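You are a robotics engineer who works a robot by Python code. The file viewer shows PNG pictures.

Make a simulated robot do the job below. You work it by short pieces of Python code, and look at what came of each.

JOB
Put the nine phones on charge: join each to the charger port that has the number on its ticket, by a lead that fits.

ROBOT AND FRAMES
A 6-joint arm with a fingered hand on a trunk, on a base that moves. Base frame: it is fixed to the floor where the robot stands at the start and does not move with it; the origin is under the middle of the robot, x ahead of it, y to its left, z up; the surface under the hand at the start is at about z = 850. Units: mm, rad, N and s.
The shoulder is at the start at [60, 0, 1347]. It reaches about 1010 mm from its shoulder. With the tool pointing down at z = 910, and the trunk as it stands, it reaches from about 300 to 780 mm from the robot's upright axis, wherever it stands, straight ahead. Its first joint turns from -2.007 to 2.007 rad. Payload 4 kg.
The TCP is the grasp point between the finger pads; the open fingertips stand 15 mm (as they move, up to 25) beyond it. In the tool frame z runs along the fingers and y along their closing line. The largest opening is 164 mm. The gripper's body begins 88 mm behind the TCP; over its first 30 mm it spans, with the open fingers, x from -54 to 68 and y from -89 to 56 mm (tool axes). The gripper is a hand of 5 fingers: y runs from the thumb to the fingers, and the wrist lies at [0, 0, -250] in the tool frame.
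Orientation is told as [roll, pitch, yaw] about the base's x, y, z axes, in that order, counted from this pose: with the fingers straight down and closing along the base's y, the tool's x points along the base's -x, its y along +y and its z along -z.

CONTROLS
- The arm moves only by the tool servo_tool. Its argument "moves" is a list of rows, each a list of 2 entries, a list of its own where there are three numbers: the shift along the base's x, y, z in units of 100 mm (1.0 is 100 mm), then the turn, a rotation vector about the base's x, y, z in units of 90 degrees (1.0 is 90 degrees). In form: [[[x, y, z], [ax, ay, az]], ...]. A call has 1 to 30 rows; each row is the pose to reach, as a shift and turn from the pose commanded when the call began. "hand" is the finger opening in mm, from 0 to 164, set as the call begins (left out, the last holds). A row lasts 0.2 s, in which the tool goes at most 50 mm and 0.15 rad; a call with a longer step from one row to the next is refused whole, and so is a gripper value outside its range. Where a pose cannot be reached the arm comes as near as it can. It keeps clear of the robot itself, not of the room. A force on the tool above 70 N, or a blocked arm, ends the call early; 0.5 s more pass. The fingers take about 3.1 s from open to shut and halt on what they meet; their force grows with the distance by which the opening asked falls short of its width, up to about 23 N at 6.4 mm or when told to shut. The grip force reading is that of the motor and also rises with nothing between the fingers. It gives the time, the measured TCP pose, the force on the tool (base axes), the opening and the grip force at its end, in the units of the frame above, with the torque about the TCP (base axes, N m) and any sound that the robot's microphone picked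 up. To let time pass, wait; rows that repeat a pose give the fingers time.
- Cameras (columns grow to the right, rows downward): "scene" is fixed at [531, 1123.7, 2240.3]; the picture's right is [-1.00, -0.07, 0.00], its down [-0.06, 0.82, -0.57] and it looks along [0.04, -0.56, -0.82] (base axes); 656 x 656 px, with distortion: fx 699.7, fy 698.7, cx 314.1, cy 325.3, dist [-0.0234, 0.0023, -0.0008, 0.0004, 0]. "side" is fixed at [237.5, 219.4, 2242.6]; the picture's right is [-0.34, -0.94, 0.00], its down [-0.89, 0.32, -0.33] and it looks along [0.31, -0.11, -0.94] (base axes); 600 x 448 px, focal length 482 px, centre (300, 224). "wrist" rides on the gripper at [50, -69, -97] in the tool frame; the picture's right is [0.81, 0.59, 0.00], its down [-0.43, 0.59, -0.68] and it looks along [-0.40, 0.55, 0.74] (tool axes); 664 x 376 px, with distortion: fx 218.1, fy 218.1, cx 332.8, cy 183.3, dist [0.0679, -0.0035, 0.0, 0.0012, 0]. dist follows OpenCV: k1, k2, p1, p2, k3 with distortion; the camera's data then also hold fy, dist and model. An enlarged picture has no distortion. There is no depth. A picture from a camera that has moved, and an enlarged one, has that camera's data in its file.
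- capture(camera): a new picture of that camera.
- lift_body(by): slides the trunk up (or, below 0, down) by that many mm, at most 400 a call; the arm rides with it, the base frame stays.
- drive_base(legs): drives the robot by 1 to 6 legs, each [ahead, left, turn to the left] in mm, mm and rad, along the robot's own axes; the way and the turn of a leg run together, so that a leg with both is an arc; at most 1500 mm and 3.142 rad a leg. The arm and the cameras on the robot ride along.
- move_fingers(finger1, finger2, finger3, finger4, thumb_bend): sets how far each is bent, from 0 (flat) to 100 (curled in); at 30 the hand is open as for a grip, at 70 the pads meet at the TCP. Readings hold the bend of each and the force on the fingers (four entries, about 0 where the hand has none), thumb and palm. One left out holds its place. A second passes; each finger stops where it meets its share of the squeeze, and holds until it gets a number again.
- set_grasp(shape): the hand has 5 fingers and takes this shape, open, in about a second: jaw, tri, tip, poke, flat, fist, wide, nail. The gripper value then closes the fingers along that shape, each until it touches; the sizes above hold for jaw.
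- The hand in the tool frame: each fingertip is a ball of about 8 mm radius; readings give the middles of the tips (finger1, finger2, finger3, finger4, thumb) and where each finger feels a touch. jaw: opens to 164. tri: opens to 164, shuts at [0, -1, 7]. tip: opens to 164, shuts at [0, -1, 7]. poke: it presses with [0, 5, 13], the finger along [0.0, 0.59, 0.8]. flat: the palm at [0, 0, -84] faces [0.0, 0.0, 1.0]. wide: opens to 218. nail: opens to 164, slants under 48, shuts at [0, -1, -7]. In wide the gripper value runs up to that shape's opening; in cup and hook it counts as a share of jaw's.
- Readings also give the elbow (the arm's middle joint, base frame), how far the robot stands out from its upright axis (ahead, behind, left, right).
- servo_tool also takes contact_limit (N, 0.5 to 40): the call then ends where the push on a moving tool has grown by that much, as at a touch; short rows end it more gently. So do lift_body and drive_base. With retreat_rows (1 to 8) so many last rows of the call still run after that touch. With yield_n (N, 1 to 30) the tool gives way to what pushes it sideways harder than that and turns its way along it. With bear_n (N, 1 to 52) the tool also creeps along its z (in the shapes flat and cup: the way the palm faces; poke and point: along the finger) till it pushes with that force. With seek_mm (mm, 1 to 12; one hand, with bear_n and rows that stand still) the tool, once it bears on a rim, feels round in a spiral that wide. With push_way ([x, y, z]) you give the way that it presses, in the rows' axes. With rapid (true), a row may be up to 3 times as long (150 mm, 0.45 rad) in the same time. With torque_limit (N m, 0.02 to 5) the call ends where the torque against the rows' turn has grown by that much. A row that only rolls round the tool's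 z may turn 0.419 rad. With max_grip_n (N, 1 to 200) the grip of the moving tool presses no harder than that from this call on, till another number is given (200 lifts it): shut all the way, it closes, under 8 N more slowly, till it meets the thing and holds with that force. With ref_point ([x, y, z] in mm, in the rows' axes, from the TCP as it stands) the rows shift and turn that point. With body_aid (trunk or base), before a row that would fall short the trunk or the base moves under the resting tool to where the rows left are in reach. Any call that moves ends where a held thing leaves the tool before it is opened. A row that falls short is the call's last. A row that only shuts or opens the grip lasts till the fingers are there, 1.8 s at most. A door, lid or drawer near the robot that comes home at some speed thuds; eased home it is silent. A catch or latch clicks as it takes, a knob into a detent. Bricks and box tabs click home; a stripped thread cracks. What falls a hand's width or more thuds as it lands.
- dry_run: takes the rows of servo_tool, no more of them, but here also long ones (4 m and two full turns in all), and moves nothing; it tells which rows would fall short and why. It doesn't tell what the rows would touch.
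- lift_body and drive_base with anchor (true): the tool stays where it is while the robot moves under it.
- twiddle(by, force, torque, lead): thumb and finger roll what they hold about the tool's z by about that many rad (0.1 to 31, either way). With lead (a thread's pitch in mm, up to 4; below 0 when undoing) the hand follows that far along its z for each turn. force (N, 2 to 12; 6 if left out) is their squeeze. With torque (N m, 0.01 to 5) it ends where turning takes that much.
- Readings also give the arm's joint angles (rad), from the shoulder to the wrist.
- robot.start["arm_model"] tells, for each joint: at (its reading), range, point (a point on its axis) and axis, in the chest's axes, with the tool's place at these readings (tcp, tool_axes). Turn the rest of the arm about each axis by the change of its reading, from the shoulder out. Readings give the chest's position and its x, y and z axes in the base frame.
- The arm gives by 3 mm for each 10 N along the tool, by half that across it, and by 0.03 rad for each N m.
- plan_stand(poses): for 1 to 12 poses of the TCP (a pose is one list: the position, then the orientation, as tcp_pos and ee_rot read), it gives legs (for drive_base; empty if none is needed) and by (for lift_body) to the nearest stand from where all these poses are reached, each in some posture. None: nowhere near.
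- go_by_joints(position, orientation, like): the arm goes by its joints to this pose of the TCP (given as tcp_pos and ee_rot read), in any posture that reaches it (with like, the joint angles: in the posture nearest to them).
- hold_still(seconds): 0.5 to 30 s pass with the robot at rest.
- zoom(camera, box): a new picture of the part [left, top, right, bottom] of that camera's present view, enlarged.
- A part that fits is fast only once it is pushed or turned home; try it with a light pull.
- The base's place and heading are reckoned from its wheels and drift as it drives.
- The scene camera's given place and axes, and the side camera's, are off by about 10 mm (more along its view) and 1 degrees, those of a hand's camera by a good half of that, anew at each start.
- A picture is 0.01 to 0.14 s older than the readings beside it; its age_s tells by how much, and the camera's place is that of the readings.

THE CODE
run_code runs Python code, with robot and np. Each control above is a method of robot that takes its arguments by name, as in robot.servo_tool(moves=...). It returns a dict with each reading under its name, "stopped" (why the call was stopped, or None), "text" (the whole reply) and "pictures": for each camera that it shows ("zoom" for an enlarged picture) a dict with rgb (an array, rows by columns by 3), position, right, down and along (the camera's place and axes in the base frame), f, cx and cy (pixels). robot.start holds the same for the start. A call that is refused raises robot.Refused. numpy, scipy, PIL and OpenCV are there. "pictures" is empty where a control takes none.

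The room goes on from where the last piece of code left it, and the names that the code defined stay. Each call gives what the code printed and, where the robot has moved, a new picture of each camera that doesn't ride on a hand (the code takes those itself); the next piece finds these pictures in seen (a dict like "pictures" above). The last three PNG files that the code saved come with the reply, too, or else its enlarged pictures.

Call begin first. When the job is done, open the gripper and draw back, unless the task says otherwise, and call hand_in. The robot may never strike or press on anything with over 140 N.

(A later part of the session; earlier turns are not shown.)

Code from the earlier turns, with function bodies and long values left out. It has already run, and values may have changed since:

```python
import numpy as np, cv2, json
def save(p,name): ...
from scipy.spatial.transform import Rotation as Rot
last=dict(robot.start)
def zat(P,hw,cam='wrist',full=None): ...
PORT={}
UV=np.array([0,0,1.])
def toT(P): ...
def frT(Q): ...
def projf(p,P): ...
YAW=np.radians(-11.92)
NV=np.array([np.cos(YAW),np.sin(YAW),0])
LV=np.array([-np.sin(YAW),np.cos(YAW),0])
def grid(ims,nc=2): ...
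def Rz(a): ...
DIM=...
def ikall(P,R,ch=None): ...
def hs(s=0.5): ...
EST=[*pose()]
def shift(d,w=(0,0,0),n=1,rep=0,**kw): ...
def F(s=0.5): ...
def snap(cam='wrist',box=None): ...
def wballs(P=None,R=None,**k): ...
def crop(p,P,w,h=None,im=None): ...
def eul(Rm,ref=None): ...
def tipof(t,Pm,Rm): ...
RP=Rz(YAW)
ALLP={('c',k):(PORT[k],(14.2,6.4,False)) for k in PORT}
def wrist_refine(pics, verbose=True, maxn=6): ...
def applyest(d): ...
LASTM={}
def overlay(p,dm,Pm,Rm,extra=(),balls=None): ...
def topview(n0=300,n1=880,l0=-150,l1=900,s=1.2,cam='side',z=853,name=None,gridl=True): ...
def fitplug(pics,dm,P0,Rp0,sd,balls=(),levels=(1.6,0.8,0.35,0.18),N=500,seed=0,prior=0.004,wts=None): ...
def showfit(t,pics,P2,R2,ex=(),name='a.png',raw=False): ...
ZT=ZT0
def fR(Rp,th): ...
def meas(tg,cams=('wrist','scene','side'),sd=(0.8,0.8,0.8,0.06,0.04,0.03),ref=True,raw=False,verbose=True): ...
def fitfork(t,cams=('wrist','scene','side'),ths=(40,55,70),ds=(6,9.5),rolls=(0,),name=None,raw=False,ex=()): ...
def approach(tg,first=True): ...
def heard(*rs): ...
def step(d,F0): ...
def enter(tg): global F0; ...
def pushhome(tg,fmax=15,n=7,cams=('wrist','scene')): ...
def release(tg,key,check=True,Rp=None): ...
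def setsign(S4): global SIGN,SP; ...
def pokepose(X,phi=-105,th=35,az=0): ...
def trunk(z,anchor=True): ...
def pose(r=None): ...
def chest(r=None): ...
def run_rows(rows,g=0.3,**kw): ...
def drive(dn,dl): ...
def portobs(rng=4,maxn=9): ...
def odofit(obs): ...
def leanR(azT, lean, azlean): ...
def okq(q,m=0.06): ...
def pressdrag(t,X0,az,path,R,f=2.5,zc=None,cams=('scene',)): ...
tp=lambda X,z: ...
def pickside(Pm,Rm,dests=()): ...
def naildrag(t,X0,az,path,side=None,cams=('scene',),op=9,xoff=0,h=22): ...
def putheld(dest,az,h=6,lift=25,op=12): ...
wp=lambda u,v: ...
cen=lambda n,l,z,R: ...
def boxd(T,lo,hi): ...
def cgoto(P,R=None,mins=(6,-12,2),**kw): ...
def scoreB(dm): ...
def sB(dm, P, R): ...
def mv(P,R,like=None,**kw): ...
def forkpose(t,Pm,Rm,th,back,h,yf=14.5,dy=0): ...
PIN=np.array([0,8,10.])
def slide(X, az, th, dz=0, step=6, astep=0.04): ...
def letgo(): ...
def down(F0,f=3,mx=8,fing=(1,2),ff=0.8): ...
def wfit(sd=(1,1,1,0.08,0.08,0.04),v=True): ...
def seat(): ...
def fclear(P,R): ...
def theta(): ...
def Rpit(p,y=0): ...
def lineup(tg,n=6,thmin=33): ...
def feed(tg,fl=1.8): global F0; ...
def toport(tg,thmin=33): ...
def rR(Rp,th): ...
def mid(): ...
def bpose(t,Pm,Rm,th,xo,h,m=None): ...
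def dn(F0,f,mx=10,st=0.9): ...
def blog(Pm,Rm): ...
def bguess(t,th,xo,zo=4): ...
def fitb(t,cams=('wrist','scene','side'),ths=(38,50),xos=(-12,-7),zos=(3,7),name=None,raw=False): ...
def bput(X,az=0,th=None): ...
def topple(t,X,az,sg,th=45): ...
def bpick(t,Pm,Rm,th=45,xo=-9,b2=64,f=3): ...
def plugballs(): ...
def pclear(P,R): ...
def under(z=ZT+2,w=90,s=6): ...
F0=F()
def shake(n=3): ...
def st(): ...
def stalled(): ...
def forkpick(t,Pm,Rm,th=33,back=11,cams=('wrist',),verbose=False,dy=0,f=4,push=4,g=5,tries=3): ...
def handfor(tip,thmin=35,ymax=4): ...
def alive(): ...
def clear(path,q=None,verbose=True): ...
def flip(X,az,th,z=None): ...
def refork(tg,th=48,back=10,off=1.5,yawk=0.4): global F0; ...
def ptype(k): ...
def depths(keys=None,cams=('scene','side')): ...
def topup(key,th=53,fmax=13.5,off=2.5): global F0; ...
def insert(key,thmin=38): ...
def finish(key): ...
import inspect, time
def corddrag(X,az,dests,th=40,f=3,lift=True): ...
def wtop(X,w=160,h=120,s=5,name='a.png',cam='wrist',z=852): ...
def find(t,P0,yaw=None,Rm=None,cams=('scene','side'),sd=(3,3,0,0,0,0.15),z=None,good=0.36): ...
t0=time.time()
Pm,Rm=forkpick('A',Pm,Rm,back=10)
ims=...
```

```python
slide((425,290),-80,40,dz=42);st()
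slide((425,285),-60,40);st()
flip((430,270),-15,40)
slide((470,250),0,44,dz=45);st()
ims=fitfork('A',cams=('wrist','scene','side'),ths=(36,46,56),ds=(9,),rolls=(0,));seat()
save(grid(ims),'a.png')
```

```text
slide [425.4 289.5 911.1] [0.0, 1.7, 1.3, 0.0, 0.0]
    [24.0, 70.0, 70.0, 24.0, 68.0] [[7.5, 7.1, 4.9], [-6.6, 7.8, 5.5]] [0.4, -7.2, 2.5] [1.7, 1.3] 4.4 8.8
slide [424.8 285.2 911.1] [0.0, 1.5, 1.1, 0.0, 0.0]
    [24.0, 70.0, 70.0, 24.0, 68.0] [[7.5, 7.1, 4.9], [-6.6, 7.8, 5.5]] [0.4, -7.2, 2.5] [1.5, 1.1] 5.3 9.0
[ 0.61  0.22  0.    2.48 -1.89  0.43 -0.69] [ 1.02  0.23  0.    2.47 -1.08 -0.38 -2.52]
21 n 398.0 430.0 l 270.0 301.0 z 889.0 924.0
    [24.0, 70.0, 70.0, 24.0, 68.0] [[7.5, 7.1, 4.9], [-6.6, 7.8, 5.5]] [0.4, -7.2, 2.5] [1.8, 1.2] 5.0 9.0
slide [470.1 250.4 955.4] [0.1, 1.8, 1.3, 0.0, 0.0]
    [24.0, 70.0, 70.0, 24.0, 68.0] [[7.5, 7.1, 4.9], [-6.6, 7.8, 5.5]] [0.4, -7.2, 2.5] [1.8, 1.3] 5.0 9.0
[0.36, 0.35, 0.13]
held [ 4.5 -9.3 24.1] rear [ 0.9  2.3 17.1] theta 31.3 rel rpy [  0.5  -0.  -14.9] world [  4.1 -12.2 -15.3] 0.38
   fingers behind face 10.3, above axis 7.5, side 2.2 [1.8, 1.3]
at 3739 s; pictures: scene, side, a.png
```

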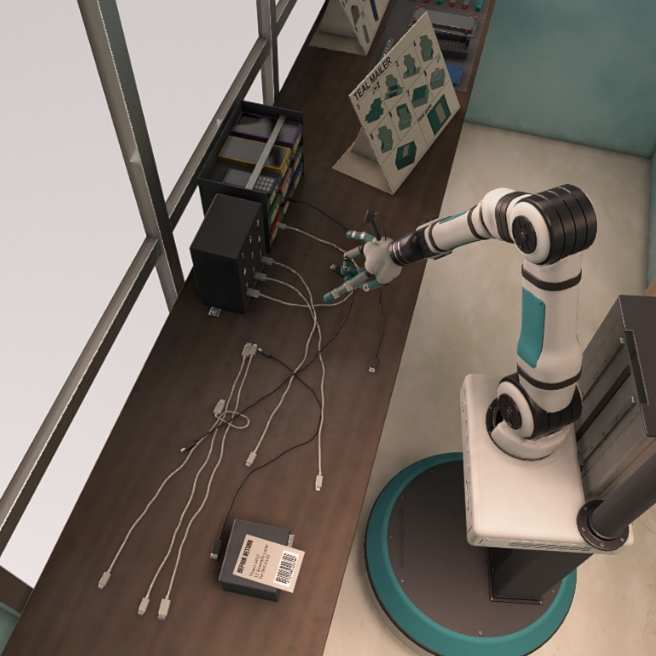

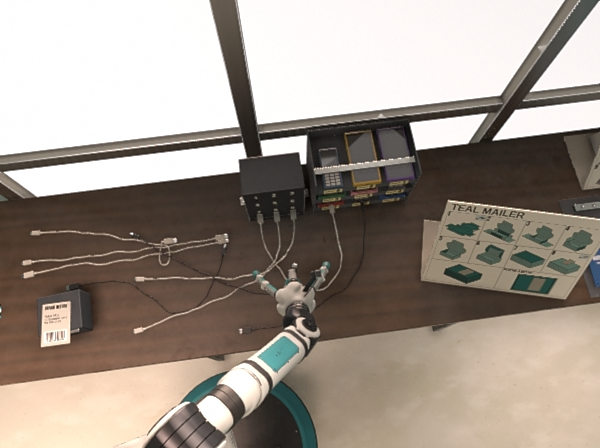

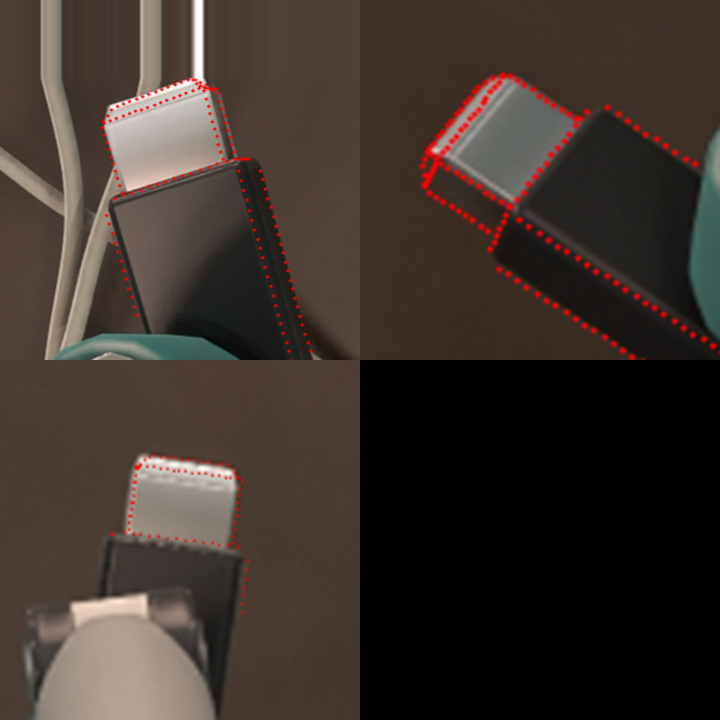

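```python
tg=PORT[6];R=fR(RP,44);cgoto(tg-75*NV+5*UV-R@PIN,R,step=10,astep=0.04);hs();st()
applyest(wrist_refine(None,False));ims=fitfork('A',cams=('wrist','scene','side'),ths=(34,46,58),ds=(9,));seat()
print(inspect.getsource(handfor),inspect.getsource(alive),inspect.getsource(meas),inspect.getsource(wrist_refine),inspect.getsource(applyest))
save(grid(ims),'a.png')
```

```text
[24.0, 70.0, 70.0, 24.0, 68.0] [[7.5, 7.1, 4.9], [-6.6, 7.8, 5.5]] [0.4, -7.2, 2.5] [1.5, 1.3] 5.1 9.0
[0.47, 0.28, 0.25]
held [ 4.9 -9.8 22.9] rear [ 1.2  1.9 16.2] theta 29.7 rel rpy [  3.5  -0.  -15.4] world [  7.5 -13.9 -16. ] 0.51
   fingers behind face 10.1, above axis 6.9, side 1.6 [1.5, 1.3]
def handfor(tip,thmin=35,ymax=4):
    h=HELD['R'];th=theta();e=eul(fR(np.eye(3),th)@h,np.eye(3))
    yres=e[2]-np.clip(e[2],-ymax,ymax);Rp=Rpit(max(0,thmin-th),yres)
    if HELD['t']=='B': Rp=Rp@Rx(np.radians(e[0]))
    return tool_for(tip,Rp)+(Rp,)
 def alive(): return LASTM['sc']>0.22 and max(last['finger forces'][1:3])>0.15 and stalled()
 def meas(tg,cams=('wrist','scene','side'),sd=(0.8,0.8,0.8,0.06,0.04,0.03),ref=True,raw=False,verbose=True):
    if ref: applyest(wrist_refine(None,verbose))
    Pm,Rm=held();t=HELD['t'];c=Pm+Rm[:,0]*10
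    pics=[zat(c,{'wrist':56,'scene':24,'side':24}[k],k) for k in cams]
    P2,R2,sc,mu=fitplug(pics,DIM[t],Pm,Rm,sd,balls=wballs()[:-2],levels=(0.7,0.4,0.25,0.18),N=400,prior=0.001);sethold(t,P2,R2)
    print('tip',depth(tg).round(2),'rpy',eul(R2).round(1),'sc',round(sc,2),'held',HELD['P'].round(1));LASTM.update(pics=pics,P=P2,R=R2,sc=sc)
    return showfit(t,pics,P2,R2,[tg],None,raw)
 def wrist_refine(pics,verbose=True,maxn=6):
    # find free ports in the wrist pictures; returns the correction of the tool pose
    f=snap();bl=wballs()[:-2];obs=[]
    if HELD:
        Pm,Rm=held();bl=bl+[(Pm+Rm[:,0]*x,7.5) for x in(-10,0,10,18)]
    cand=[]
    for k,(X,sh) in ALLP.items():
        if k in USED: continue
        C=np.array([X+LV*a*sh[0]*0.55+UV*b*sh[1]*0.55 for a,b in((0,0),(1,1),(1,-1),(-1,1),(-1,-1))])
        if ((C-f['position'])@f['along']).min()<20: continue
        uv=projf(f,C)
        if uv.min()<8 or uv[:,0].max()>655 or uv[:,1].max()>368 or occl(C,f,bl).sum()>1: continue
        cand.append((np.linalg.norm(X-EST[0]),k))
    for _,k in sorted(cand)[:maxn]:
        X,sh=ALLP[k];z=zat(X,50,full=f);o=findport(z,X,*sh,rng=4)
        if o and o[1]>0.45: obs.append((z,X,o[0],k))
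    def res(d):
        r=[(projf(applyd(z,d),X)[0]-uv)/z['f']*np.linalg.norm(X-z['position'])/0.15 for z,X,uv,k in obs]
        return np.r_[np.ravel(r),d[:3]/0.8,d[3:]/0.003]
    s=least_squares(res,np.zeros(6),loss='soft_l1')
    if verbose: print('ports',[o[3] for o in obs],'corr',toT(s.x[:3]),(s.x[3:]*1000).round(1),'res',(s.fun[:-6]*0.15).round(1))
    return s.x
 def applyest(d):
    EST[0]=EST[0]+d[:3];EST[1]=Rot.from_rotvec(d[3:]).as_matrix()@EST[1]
at 3744 s; pictures: scene, side, a.png
```

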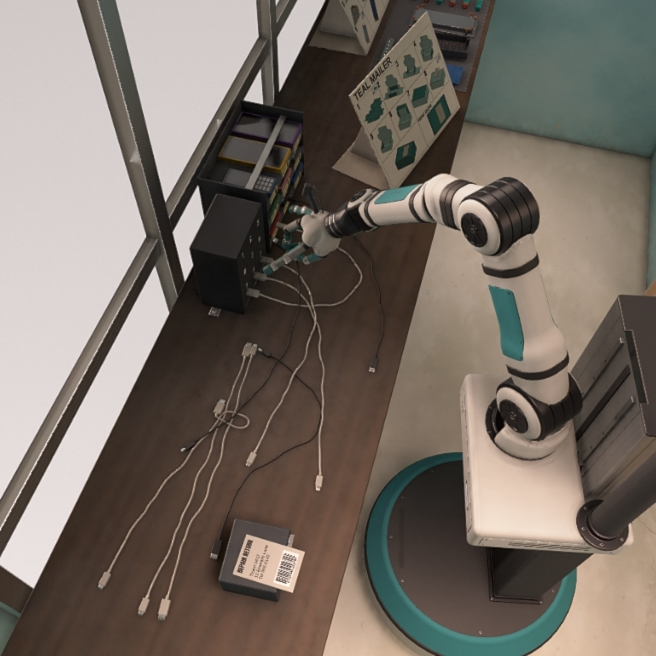

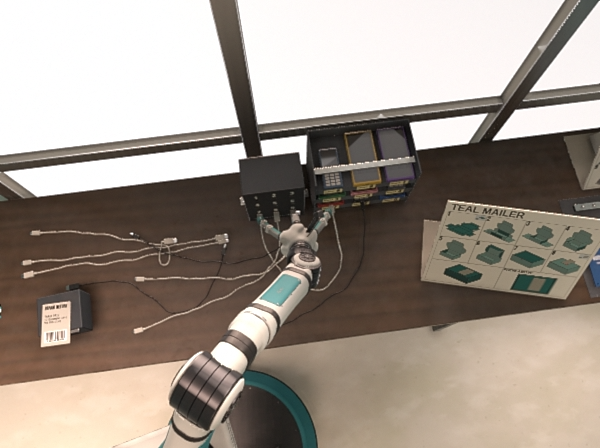

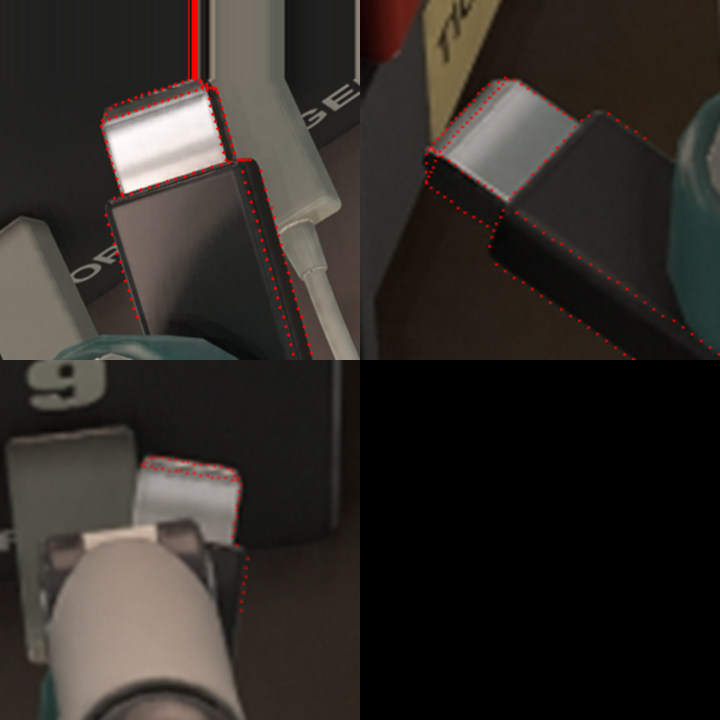

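```python
for thmin in(30,34,38,42):
    for ym in(4,8,12,16):
        P,R,Rp=handfor(tg+1*NV,thmin,ym);P2,R2,_=handfor(tg+9*NV,thmin,ym)
        print(thmin,ym,np.round(clear([(P,R)],verbose=False)),np.round(clear([(P2,R2)],verbose=False)),eul(Rp).round(1),[q.round(2) for q in ikall(P,R)][:1])
save(grid(ims),'a.png')
```

```text
30 4 [320. 105.  -2.] [324. 105. -10.] [  0.1  -0.3 -11.4] [array([ 0.79,  0.58,  0.  ,  1.63, -2.64, -0.53, -1.04])]
30 8 [321. 105.  -8.] [324. 105. -10.] [ 0.  -0.3 -7.4] [array([ 0.81,  0.59,  0.  ,  1.61, -2.6 , -0.58, -1.15])]
30 12 [321. 105. -10.] [322. 105. -10.] [ 0.  -0.3 -3.4] [array([ 0.82,  0.61,  0.  ,  1.58, -2.57, -0.62, -1.24])]
30 16 [315. 105. -10.] [316. 105. -10.] [ 0.  -0.3 -0. ] [array([ 0.84,  0.63,  0.  ,  1.56, -2.56, -0.66, -1.31])]
34 4 [319. 102.   0.] [322. 102.  -8.] [  0.9  -4.2 -11.4] [array([ 0.81,  0.57,  0.  ,  1.69, -2.46, -0.47, -1.22])]
34 8 [320. 101.  -5.] [323. 101. -10.] [ 0.6 -4.3 -7.4] [array([ 0.82,  0.58,  0.  ,  1.67, -2.43, -0.52, -1.32])]
34 12 [319. 101. -10.] [320. 101. -10.] [ 0.3 -4.3 -3.4] [array([ 0.84,  0.6 ,  0.  ,  1.64, -2.41, -0.56, -1.4 ])]
34 16 [313. 101. -10.] [314. 101. -10.] [-0.  -4.3 -0. ] [array([ 0.85,  0.61,  0.  ,  1.62, -2.41, -0.61, -1.47])]
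38 4 [318.  98.   2.] [321.  98.  -6.] [  1.6  -8.1 -11.5] [array([ 0.82,  0.56,  0.  ,  1.74, -2.23, -0.42, -1.45])]
38 8 [319.  98.  -3.] [321.  98. -10.] [ 1.1 -8.2 -7.5] [array([ 0.84,  0.57,  0.  ,  1.72, -2.22, -0.47, -1.53])]
38 12 [318.  98.  -9.] [319.  98. -10.] [ 0.5 -8.3 -3.4] [array([ 0.85,  0.59,  0.  ,  1.69, -2.23, -0.52, -1.6 ])]
38 16 [312.  98. -10.] [313.  98. -10.] [-0.  -8.3  0. ] [array([ 0.87,  0.6 ,  0.  ,  1.67, -2.24, -0.57, -1.65])]
42 4 [317.  95.   4.] [320.  95.  -4.] [  2.5 -12.1 -11.6] [array([ 0.84,  0.56,  0.  ,  1.79, -1.97, -0.41, -1.72])]
42 8 [317.  95.  -1.] [320.  95.  -9.] [  1.6 -12.2  -7.5] [array([ 0.85,  0.57,  0.  ,  1.77, -1.99, -0.45, -1.77])]
42 12 [316.  95.  -7.] [317.  95. -10.] [  0.7 -12.3  -3.5] [array([ 0.87,  0.59,  0.  ,  1.74, -2.02, -0.5 , -1.81])]
42 16 [311.  94. -10.] [312.  94. -10.] [ -0.  -12.3  -0. ] [array([ 0.88,  0.6 ,  0.  ,  1.71, -2.04, -0.55, -1.85])]
at 3744 s; pictures: a.png
```

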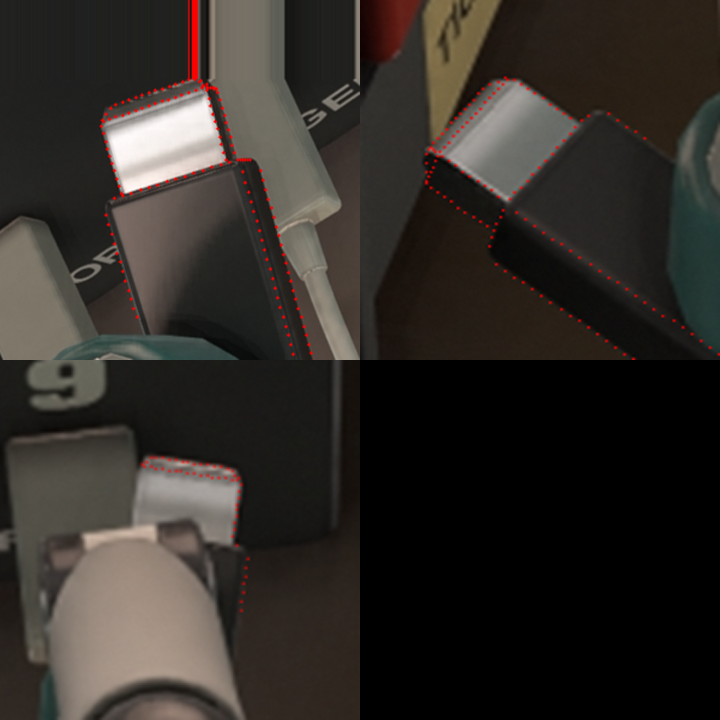

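```python
ok,ims=toport(tg,38);print(ok);st()
save(grid(ims),'a.png')
```

```text
tip [-15.07   0.75   0.57] rpy [  1.   -8.8 -11.3] sc 0.46 held [ 5.  -9.9 22.8]
held [ 5.  -9.9 22.8] rear [ 1.3  1.9 16.2] theta 29.1 rel rpy [  2.7  -0.  -15.4] world [  1.   -8.8 -11.3] 0
   fingers behind face 10.0, above axis 7.0, side 1.6 [1.5, 1.4]
tip [-4.92  0.61 -0.56] rpy [  0.6  -8.4 -11.5] sc 0.43 held [ 5.  -9.9 22.7]
[4.9 0.  0. ] F [0.6 0.1 0.2] [0.0, 1.5, 1.4, 0.0, 0.0] [] 
[1.3 0.  0. ] F [-0.5  0.1  0.4] [0.0, 2.1, 1.5, 0.0, 0.0] [] 
[1.3 0.  0. ] F [-0.6  0.1 -0.3] [0.0, 2.6, 1.5, 0.0, 0.0] [] 
[1.3 0.  0. ] F [-2.5  0.2 -0.8] [0.0, 3.2, 1.4, 0.0, 0.1] [] 
  in port: tip [ 1.9 -0.5 -0. ] rpy [  4.8  -9.3 -12.9] 0.42 rear [ 1.4  3.  16.2]
True
    [24.0, 70.0, 70.0, 24.0, 68.0] [[5.5, 10.3, 4.7], [-6.6, 7.8, 5.5]] [0.4, -7.2, 2.5] [3.2, 1.4] 5.3 9.0
at 3752 s; pictures: scene, side, a.png
```

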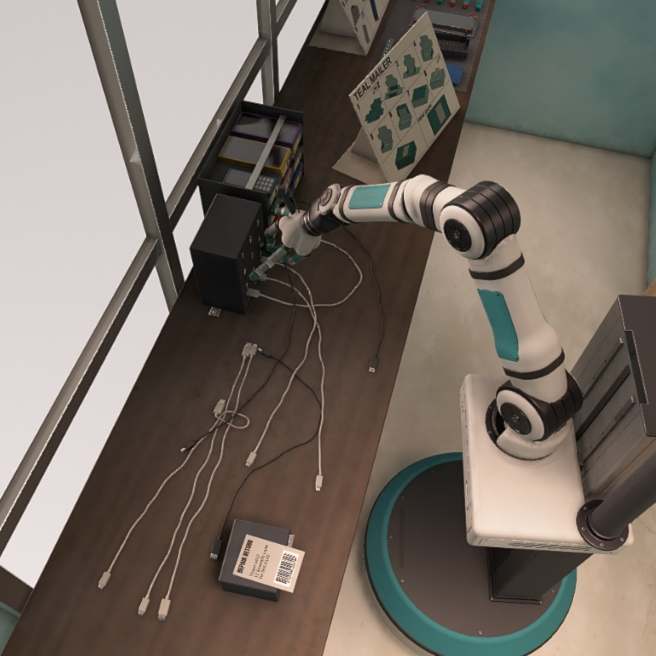

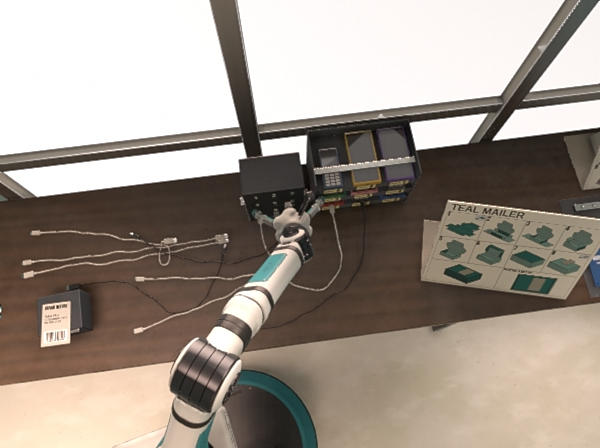

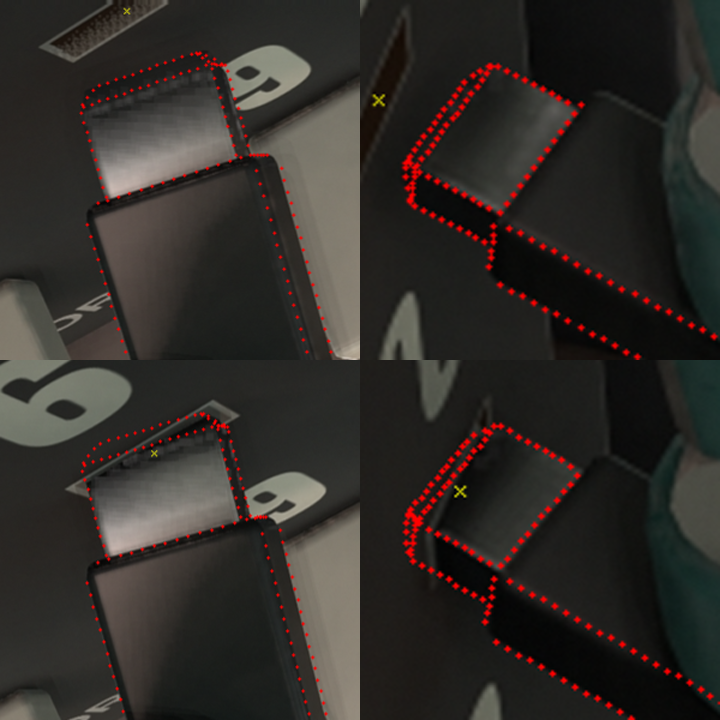

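```python
ok,ims=finish(('c',6));print(ok);st()
save(grid(ims),'a.png')
```

```text
[ 0.5 -1.2  1.6] F [-2.8  0.6 -0.3] [0.1, 3.6, 2.0, 0.1, 0.0] [] 
[ 0.5 -1.2  1.6] F [-3.1  0.4 -0.5] [0.0, 3.3, 2.1, 0.1, 0.1] [] 
  in port: tip [ 1.5 -0.2 -1.7] rpy [ 5.9  8.3 -5.7] 0.32 rear [3.1 0.1 9.5]
[ 0.5 -1.2 -1.4] F [-2.3  0.4 -0.6] [0.0, 3.8, 1.7, 0.0, 0.0] [] 
[ 0.5 -1.2 -1.4] F [-1.9  0.1 -0.6] [0.0, 2.5, 1.5, 0.1, 0.1] [] 
  in port: tip [ 1.5 -0.3 -2.1] rpy [ 8.7  5.4 -3.8] 0.39 rear [2.5 1.4 8.1]
[ 0.5 -1.2 -1.4] F [-2.4  0.1 -0.6] [0.1, 2.9, 1.6, 0.0, 0.0] [] 
[ 0.5 -1.2 -1.4] F [-1.5  0.2 -0.5] [0.0, 2.1, 1.7, 0.0, 0.1] [] 
  in port: tip [ 1.5 -0.2 -2. ] rpy [ 7.9  3.4 -0.7] 0.39 rear [2.5 1.4 7.5]
[ 1.5 -0.2 -0.7] F [-2.8  0.   0.1] [0.0, 4.0, 2.2, 0.0, 0.0] [] 
[ 1.5 -0.2 -0.7] F [-4.6  0.2 -0.9] [0.0, 5.9, 2.9, 0.1, 0.1] [] 
  in port: tip [ 1.8 -0.3 -1.7] rpy [ 3.9 -2.1 -0.7] 0.38 rear [1.9 3.  6.5]
[ 1.5 -0.2  1. ] F [-5.3  0.5 -1.4] [0.1, 6.2, 3.7, 0.0, 0.0] [] 
[ 1.5 -0.2  1. ] F [-6.6  0.4 -1.5] [0.1, 6.9, 3.8, 0.0, 0.0] [] 
  in port: tip [ 3.6 -0.5 -0.5] rpy [15.1 -4.   0.3] 0.36 rear [2.2 5.2 7.5]
[1.5 0.1 1.6] F [-7.8  0.1 -1.9] [0.0, 7.9, 4.6, 0.1, 0.0] [] 
[1.5 0.1 1.6] F [-9.3  0.5 -2. ] [0.0, 8.6, 5.4, 0.0, 0.0] [] 
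  in port: tip [ 5.2 -0.4 -0.1] rpy [14.5 -1.1  0.5] 0.35 rear [2.3 7.  7.3]
[1.5 0.2 0.7] F [-11.6   1.   -1.8] [0.0, 9.5, 6.8, 0.0, 0.1] [] 
[1.5 0.2 0.7] F [-13.9   0.9  -1.9] [0.0, 11.3, 7.5, 0.1, 0.0] [] 
  in port: tip [ 1.6 -0.7 -0.3] rpy [15.3  1.2  0.2] 0.31 rear [2.6 7.8 4.4]
[ 1.5  0.1 -0. ] F [-7.3  2.9 -2.8] [1.7, 0.0, 6.8, 0.3, 0.0] [] 
[ 1.5  0.1 -0. ] F [-10.2   2.1  -3.1] [2.4, 0.1, 7.5, 1.5, 0.0] [] 
  in port: tip [ 1.7 -0.7 -1. ] rpy [7.  5.2 1.9] 0.27 rear [3.7 8.9 1.3]
[ 0.5  0.6 -1.4] F [-10.4   1.7  -2.9] [2.0, 0.1, 7.5, 2.7, 0.0] [] 
[ 0.5  0.6 -1.4] F [-11.6   1.5  -2.8] [2.1, 0.0, 7.7, 3.9, 0.0] [] 
  in port: tip [ 1.2 -0.  -1.6] rpy [4.1 5.4 1.6] 0.23 rear [ 4.1  8.8 -1.5]
[ 0.5  0.5 -1.4] F [-10.3   0.6  -2.7] [1.9, 0.0, 6.5, 3.8, 0.0] [] 
[ 0.5  0.5 -1.4] F [-9.6  1.1 -1.2] [1.4, 0.0, 5.8, 4.0, 0.0] [] 
  in port: tip [ 1.8  0.3 -2.5] rpy [ 6.7 -0.7  0.4] 0.26 rear [ 3.9 10.5 -0.2]
home False
False
    [24.0, 70.0, 64.0, 23.0, 68.0] [[5.4, 6.8, 4.6], [-9.4, 16.1, 8.2]] [0.4, -7.2, 2.5] [0.0, 5.8] 4.6 9.8
at 3779 s; pictures: scene, side, a.png
```

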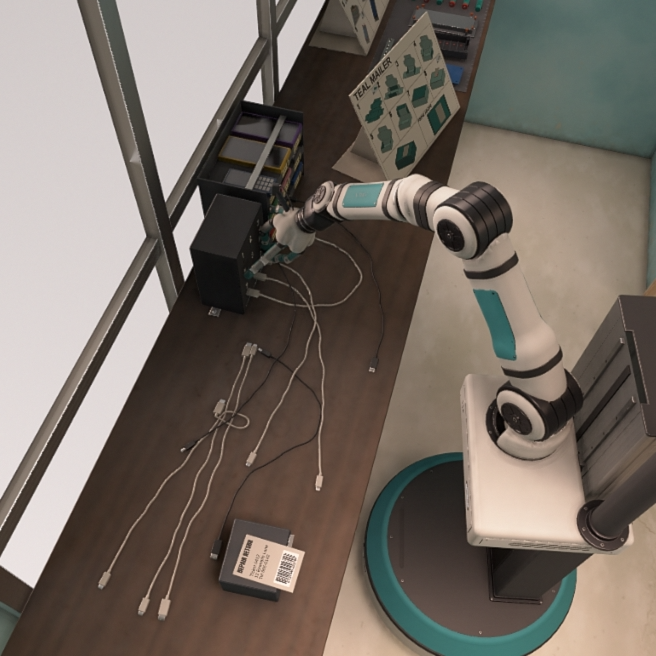

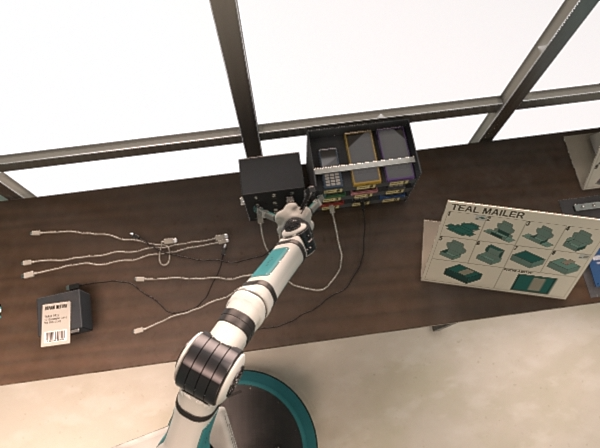

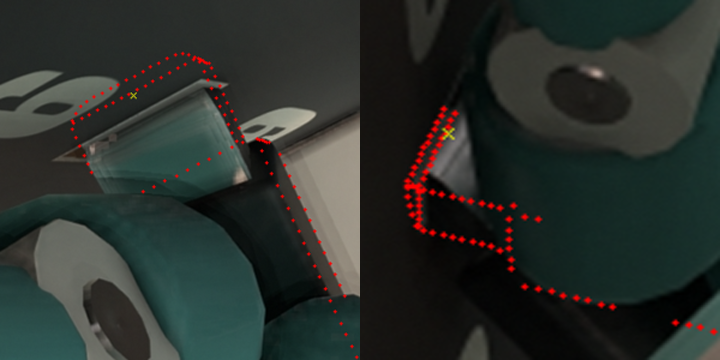

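```python
def look(X,cams=('wrist','scene','side'),w=(300,130,130),sz=520,g=0.6):
    ims=[]
    for c,ww in zip(cams,w):
        p=zat(X,{'wrist':64,'scene':24,'side':24}[c],c);im=cv2.resize(crop(p,X,ww),(sz,sz),interpolation=cv2.INTER_CUBIC);ims.append((255*(im/255.)**g).astype(np.uint8))
    return ims
ims=look(tg-12*NV,w=(370,260,260));save(np.hstack(ims),'a.png');print(last['text'])
print(DIM, ALLP[('c',6)][1])
```

```text
time: 3779.3
tcp_pos: [700.4, 89.5, 962.7]
ee_rot: [-0.649, 0.052, 1.432]
wrist_force: [-9.1, 3.3, -1.4]
mean force: [-9.34, 3.17, -1.29]
ft_torque: [0.2, -0.06, 0.31]
grip_width: 9.8
finger_force: 4.6
shape: tri
bend: [24.0, 70.0, 64.0, 23.0, 68.0]
finger forces: [1.4, 0.0, 5.8, 4.0, 0.0, 0.0]
fingertips: [[93.0, -29.3, 4.1], [5.4, 6.8, 4.6], [-9.4, 16.1, 8.2], [-94.6, -28.3, 2.4], [0.4, -7.2, 2.5]]
touch: [[89.9, -33.2, -6.5], -, [-10.4, 15.8, 17.3], [-101.4, -35.0, 7.1], -]
joint angles: [0.82, 0.611, 0.0, 1.665, -2.26, -0.456, -1.41]
elbow: [322.9, 361.0, 1395.6]
trunk travel left (down, up): [-657.0, 333.0]
robot x, y, heading: [103.2, 526.8, 0.016]
stands out: [646.0, 327.0, 308.0, 556.0]
chest position: [99.3, 529.3, 1128.2]
chest axes: [[0.9999, 0.0148, -0.0002], [-0.0148, 0.9999, 0.0005], [0.0003, -0.0005, 1.0]]
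{'A': {'L': 28, 'W': 16, 'H': 8, 'l': 9.2, 'w': 12, 'h': 4.5, 'c': 1.4}, 'C': {'L': 24, 'W': 12.5, 'H': 7, 'l': 7, 'w': 8.3, 'h': 2.6, 'c': 0.9}, 'B': {'L': 24, 'W': 10, 'H': 9.5, 'l': 9, 'w': 5.0, 'h': 5.0, 'c': 1.4}, 'As': {'L': 28, 'W': 8, 'H': 16, 'l': 9.2, 'w': 4.5, 'h': 12, 'c': 1.4}, 'Cs': {'L': 24, 'W': 7, 'H': 12.5, 'l': 7, 'w': 2.6, 'h': 8.3, 'c': 0.9}} (14.2, 6.4, False)
at 3779 s; pictures: a.png
```

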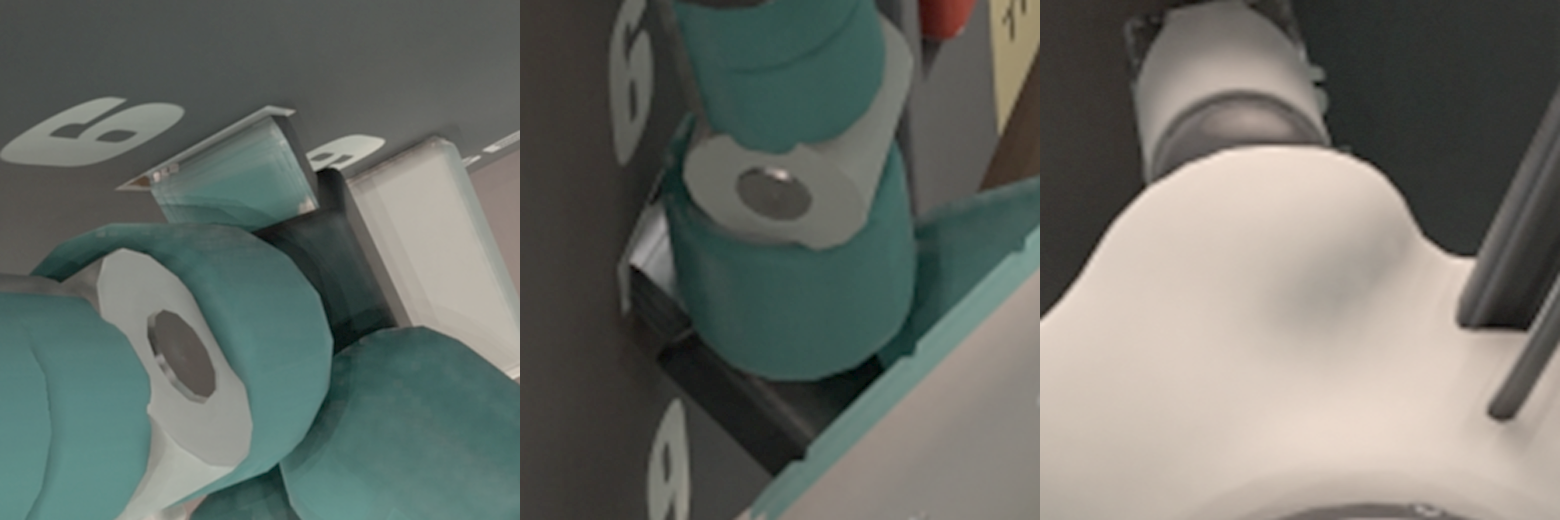

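```python
def multiport(t,tg,pitches=(-20,-10,0),ds=(2,5),cams=('wrist','scene'),yaws=(0,),show=2,pics=None):
    c=tg-10*NV;pics=pics or [zat(c,{'wrist':56,'scene':24,'side':24}[k],k) for k in cams];res=[]
    bl=wballs()[:-2]+[(tg+NV*4.5+LV*y,4.5) for y in(-5,0,5)]+[(tg+NV*9+LV*y,5) for y in(-5,0,5)]
    for p in pitches:
      for d0 in ds:
       for yw in yaws:
        R0=RP@Rot.from_euler('xyz',(0,p,yw),degrees=True).as_matrix();Pm=tg+R0[:,0]*d0-R0[:,0]*(DIM[t]['l']+DIM[t]['L']/2)
        P2,R2,sc,mu=fitplug(pics,DIM[t],Pm,R0,(1.5,0.6,0.6,0.05,0.08,0.05),balls=bl,levels=(0.7,0.4,0.25,0.18),N=250,prior=0.001);res.append((sc,P2,R2))
        print(p,d0,'tip',(toT(tipof(t,P2,R2))-toT(tg)).round(1),eul(R2).round(1),round(sc,2))
    res.sort(key=lambda r:-r[0]);ims=[]
    for sc,P2,R2 in res[:show]: ims+=showfit(t,pics,P2,R2,[tg],None,False)
    return res,ims
applyest(wrist_refine(None,True))
res,ims=multiport('A',tg,pitches=(-28,-18,-9,0))
save(grid([(255*(i/255.)**0.6).astype(np.uint8) for i in ims]),'a.png')
```

```text
ports [] corr [0. 0. 0.] [0. 0. 0.] res []
-28 2 tip [-0.4 -0.9  3.8] [ 11.7 -36.3  -8.4] 0.29
-28 5 tip [-1.1 -0.3  5.1] [  1.3 -40.   -6. ] 0.26
-18 2 tip [-0.3 -0.1  3.8] [  1.2 -26.3  -2.9] 0.31
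-18 5 tip [-0.2 -0.   3.7] [  1.5 -26.   -2.7] 0.3
-9 2 tip [ 1.8  0.2 -1.4] [ 7.7 -5.6 -0. ] 0.27
-9 5 tip [ 1.8  0.2 -1.3] [ 7.8 -5.8 -0. ] 0.27
0 2 tip [ 1.3  1.3 -1.8] [0.2 1.2 3.9] 0.19
0 5 tip [ 2.   0.7 -4.3] [0.6 8.  1.9] 0.19
at 3779 s; pictures: a.png
```

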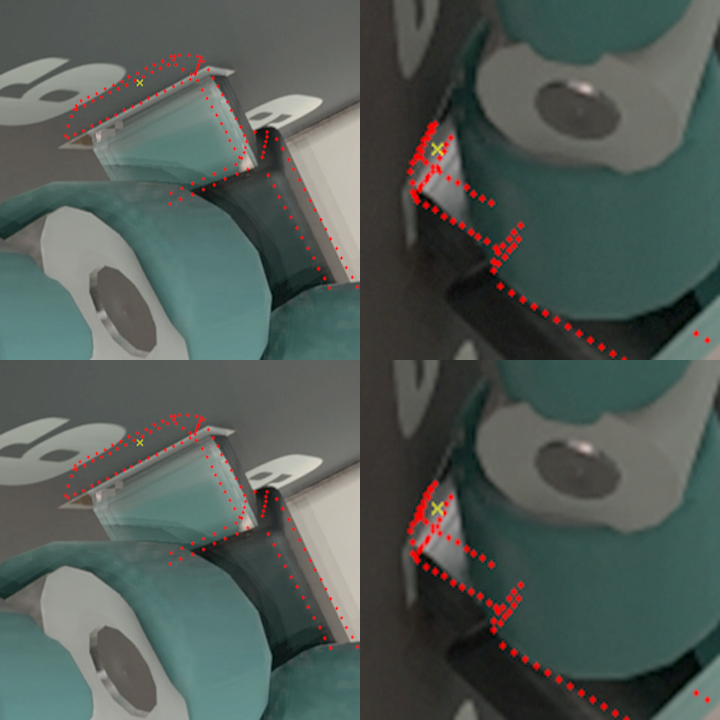

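```python
def rel(p): return (toT(EST[0]+EST[1]@np.array(p,float))-toT(tg)).round(1)
hs(0.5)
for i,p in enumerate(last['fingertips']): print(i,rel(p),last['touch'][i] is not None and rel(last['touch'][i]),last['finger forces'][i])
print(eul(EST[1]),toT(F(0.5)-F0))
f=snap('wrist');z=zat(tg,64);im=(255*(z['rgb']/255.)**0.6).astype(np.uint8).copy()
for a,b in((1,1),(1,-1),(-1,1),(-1,-1)):
    u=projf(z,tg+LV*7.1*a+UV*3.2*b)[0];cv2.circle(im,(int(u[0]),int(u[1])),2,(255,0,0),-1)
s=zat(tg-20*NV,30,'scene');i2=(255*(s['rgb']/255.)**0.55).astype(np.uint8).copy()
for p,col in((0,(255,0,0)),(-10,(255,255,0)),(-20,(0,255,0))):
    R0=RP@Rot.from_euler('y',p,degrees=True).as_matrix()
    for x in np.linspace(-7,-35,8):
        u=projf(s,tg+R0@[x,8,-4])[0];cv2.circle(i2,(int(u[0]),int(u[1])),2,col,-1)
save(im,'a.png');save(i2,'b.png')
```

```text
0 [  4.7 -85.5  22.2] [  0.  -82.   33.7] 1.4
1 [-29.4  -1.2  -4.5] False 0.1
2 [-35.6  12.7 -13.7] [-29.7  12.7 -21.2] 6.0
3 [ -9.6 101.4  13.2] [ -2.5 109.   12.7] 3.9
4 [-19.9   5.    5.4] False 0.0
[-142.87   -2.97  -86.18] [-9.68  1.   -1.41]
at 3780 s; pictures: scene, side, a.png, b.png
```

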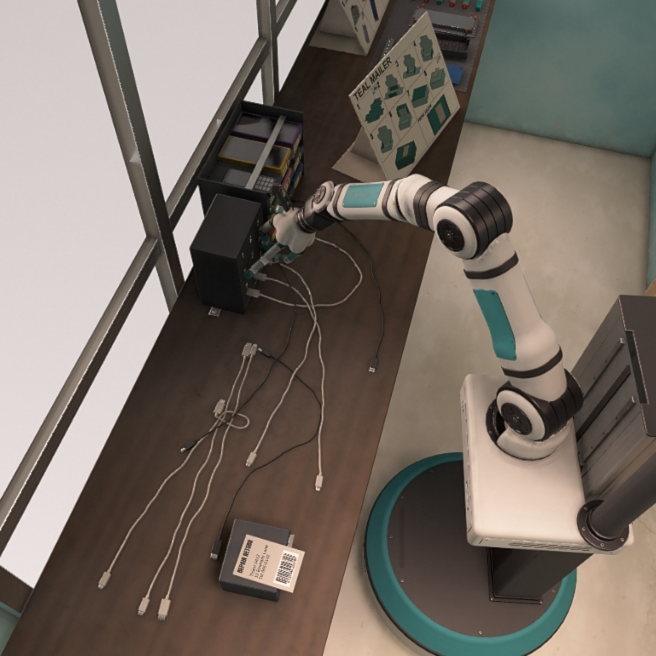

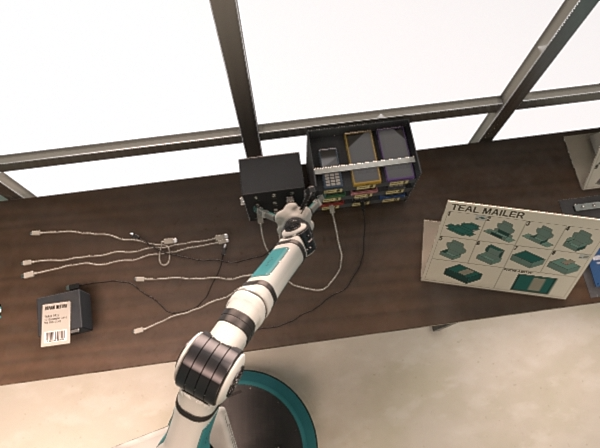

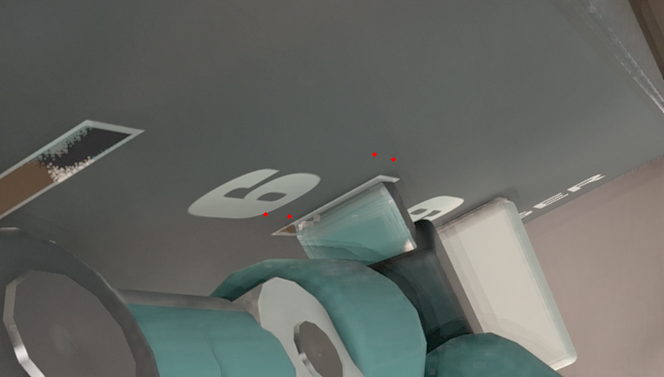

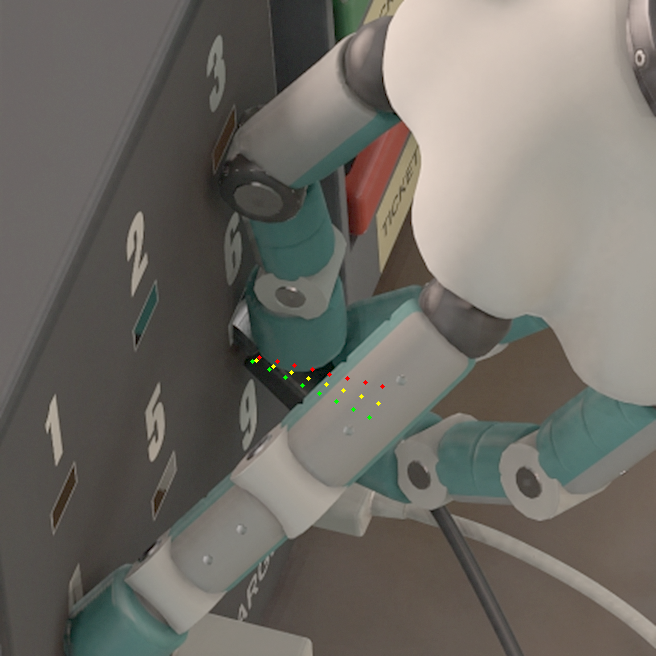

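```python
def sview(X,w=260,sz=360,cam='scene'):
    p=zat(X,24 if cam!='wrist' else 64,cam);return (255*(cv2.resize(crop(p,X,w),(sz,sz),interpolation=cv2.INTER_CUBIC)/255.)**0.55).astype(np.uint8)
ims=[]
for k in range(4):
    Fm,h,r=step([-1.2,-0.3,2.2],F0);print(rel(last['fingertips'][2]),last['fingertips'][2],last['touch'][2] and rel(last['touch'][2]))
    ims.append(sview(tg-15*NV-8*UV,w=330))
    if last['finger forces'][2]<2.5: break
save(grid(ims),'a.png')
```

```text
[-1.2 -0.3  2.2] F [-8.   0.8 -4.2] [1.6, 0.0, 6.2, 3.1, 0.0] [] 
[-43.2  -5.5  -2. ] [-9.4, 16.1, 8.2] [-49.2  -9.    5. ]
[-1.2 -0.3  2.2] F [-6.7  1.9 -4.6] [1.6, 0.0, 6.8, 1.5, 0.1] [] 
[-44.5  -5.8   0.2] [-9.4, 16.1, 8.2] [-49.8  -9.7   6.9]
[-1.2 -0.3  2.2] F [-6.5  2.8 -4.1] [1.7, 0.1, 7.2, 0.7, 0.0] [] 
[-45.7  -6.    2.4] [-9.4, 16.1, 8.2] [-52.5 -10.    9.7]
[-1.2 -0.3  2.2] F [-6.9  2.7 -4.5] [2.2, 0.0, 7.6, 0.4, 0.0] [] 
[-46.9  -6.3   4.6] [-9.4, 16.1, 8.2] [-52.8 -10.5  11.7]
at 3784 s; pictures: scene, side, a.png
```

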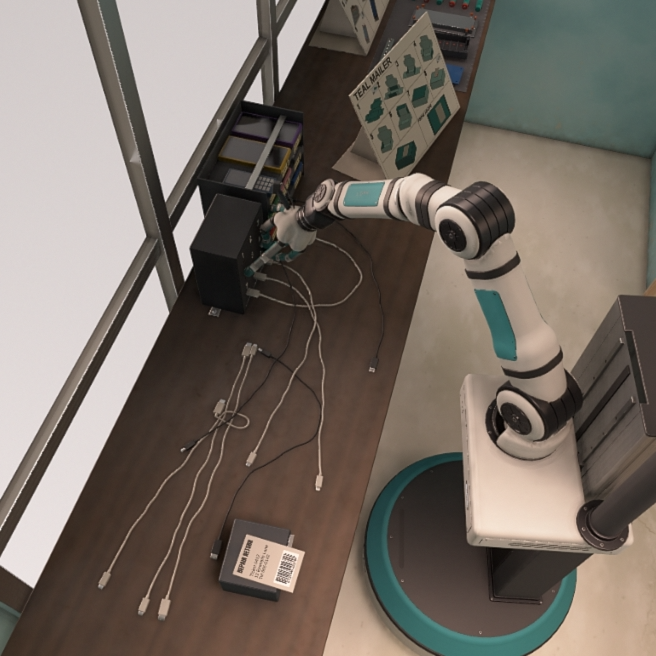

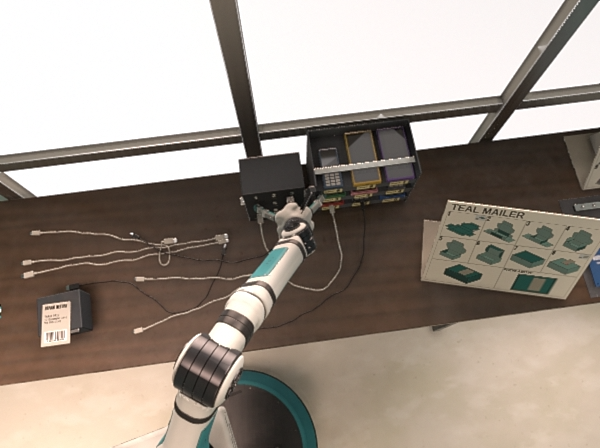

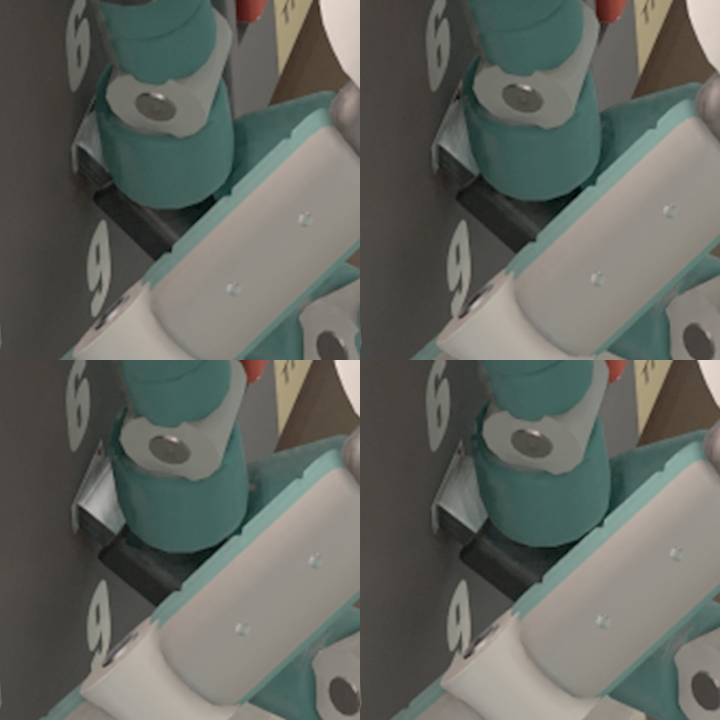

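```python
import types,builtins
G=globals();used={}
def names(co):
    s=set(co.co_names)
    for c in co.co_consts:
        if isinstance(c,types.CodeType): s|=names(c)
    return s
for k_,v_ in list(G.items()):
    if isinstance(v_,types.FunctionType):
        for n_ in names(v_.__code__):
            if n_ in G and not isinstance(G[n_],(types.FunctionType,types.ModuleType,type)): used.setdefault(n_,[]).append(k_)
for n_,v_ in used.items(): print(n_,v_[:6])
save(grid(ims),'a.png')
```

```text
robot ['zoom', 'cap', 'mf', 'dry', 'snap', 'survey']
T ['ray', 'proj', 'R2rpy', 'rows_to', 'goto', 'lookpose']
last ['upd', 'pose', 'brief', 'flip', 'chest', 'ik']
R0 ['rpy2R', 'R2rpy']
ODO ['pose', 'chest', 'run_rows', 'odofit']
EST ['goto', 'snap', 'flip', 'tips', 'fuse', 'run_rows']
S ['hz']
CR0 ['lookpose']
CT0 ['lookpose']
CAL ['snap', 'pnp', 'jba', 'rc']
CR ['snap', 'handballs']
CT ['snap', 'handballs']
VIEWS ['survey']
PIN ['flip', 'slide', 'insert']
RP ['flip', 'peck', 'inport', 'putheld', 'approach', 'release']
q0 ['fk']
JP ['fk']
TA ['fk']
JAn ['fk']
T0 ['fk']
JR ['ik', 'okq']
x ['ik', 'ba', 'pnp', 'jba', 'wrist_refine', 'odofit']
IDX ['ik', 'okq']
LV ['toT', 'frT', 'findport', 'wrist_refine', 'topview', 'peck']
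NV ['toT', 'frT', 'topview', 'peck', 'inport', 'approach']
UV ['frT', 'findport', 'wrist_refine', 'peck', 'approach', 'portobs']
PORT ['ba', 'jba', 'plugballs', 'insert', 'depths', 'topup']
PH ['ba', 'jba', 'plugballs', 'insert', 'depths', 'topup']
ZT ['locate', 'pickpose', 'find', 'gpose', 'npick', 'forkpose']
DIM ['locate', 'jba', 'pinchpt', 'fitheld', 'tipof', 'measure']
PL ['locate', 'jba']
FN ['mfi']
R ['tp']
AZ ['infinger', 'handballs']
tR ['infinger']
f ['infinger']
AV ['pinchpt']
TH ['pickpose', 'tgrasp']
PHI ['pickpose', 'gpose']
_SH ['shellmesh']
FPIP ['handballs']
FDIP ['handballs']
FB ['handballs']
YAW ['eul', 'vR', 'leanR', 'pressdrag', 'naildrag']
HELD ['sethold', 'held', 'tool_for', 'wrist_refine', 'measure', 'depth']
USED ['wrist_refine', 'release', 'portobs', 'plugballs', 'depths', 'topup']
ALLP ['wrist_refine', 'portobs']
LASTM ['measure', 'measure2', 'forkpick', 'meas', 'alive', 'bpick']
PAIR ['log', 'refit', 'peek', 'nails', 'grasp', 'lift']
t ['refit', 'pk']
H2 ['px2']
W2 ['px2']
ZF ['forkpose', 'corddrag']
SP ['clear', 'setsign']
SN ['heard']
F0 ['enter', 'pushhome', 'feed', 'refork', 'topup', 'finish']
SIGN ['setsign']
O ['wp']
Rm ['scoreB']
pi_ ['scoreB']
Pi ['scoreB']
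Pm ['scoreB']
z ['scoreB']
Ri ['scoreB']
pics ['sB']
bl ['sB']
tg ['rel']
at 3784 s; pictures: a.png
```

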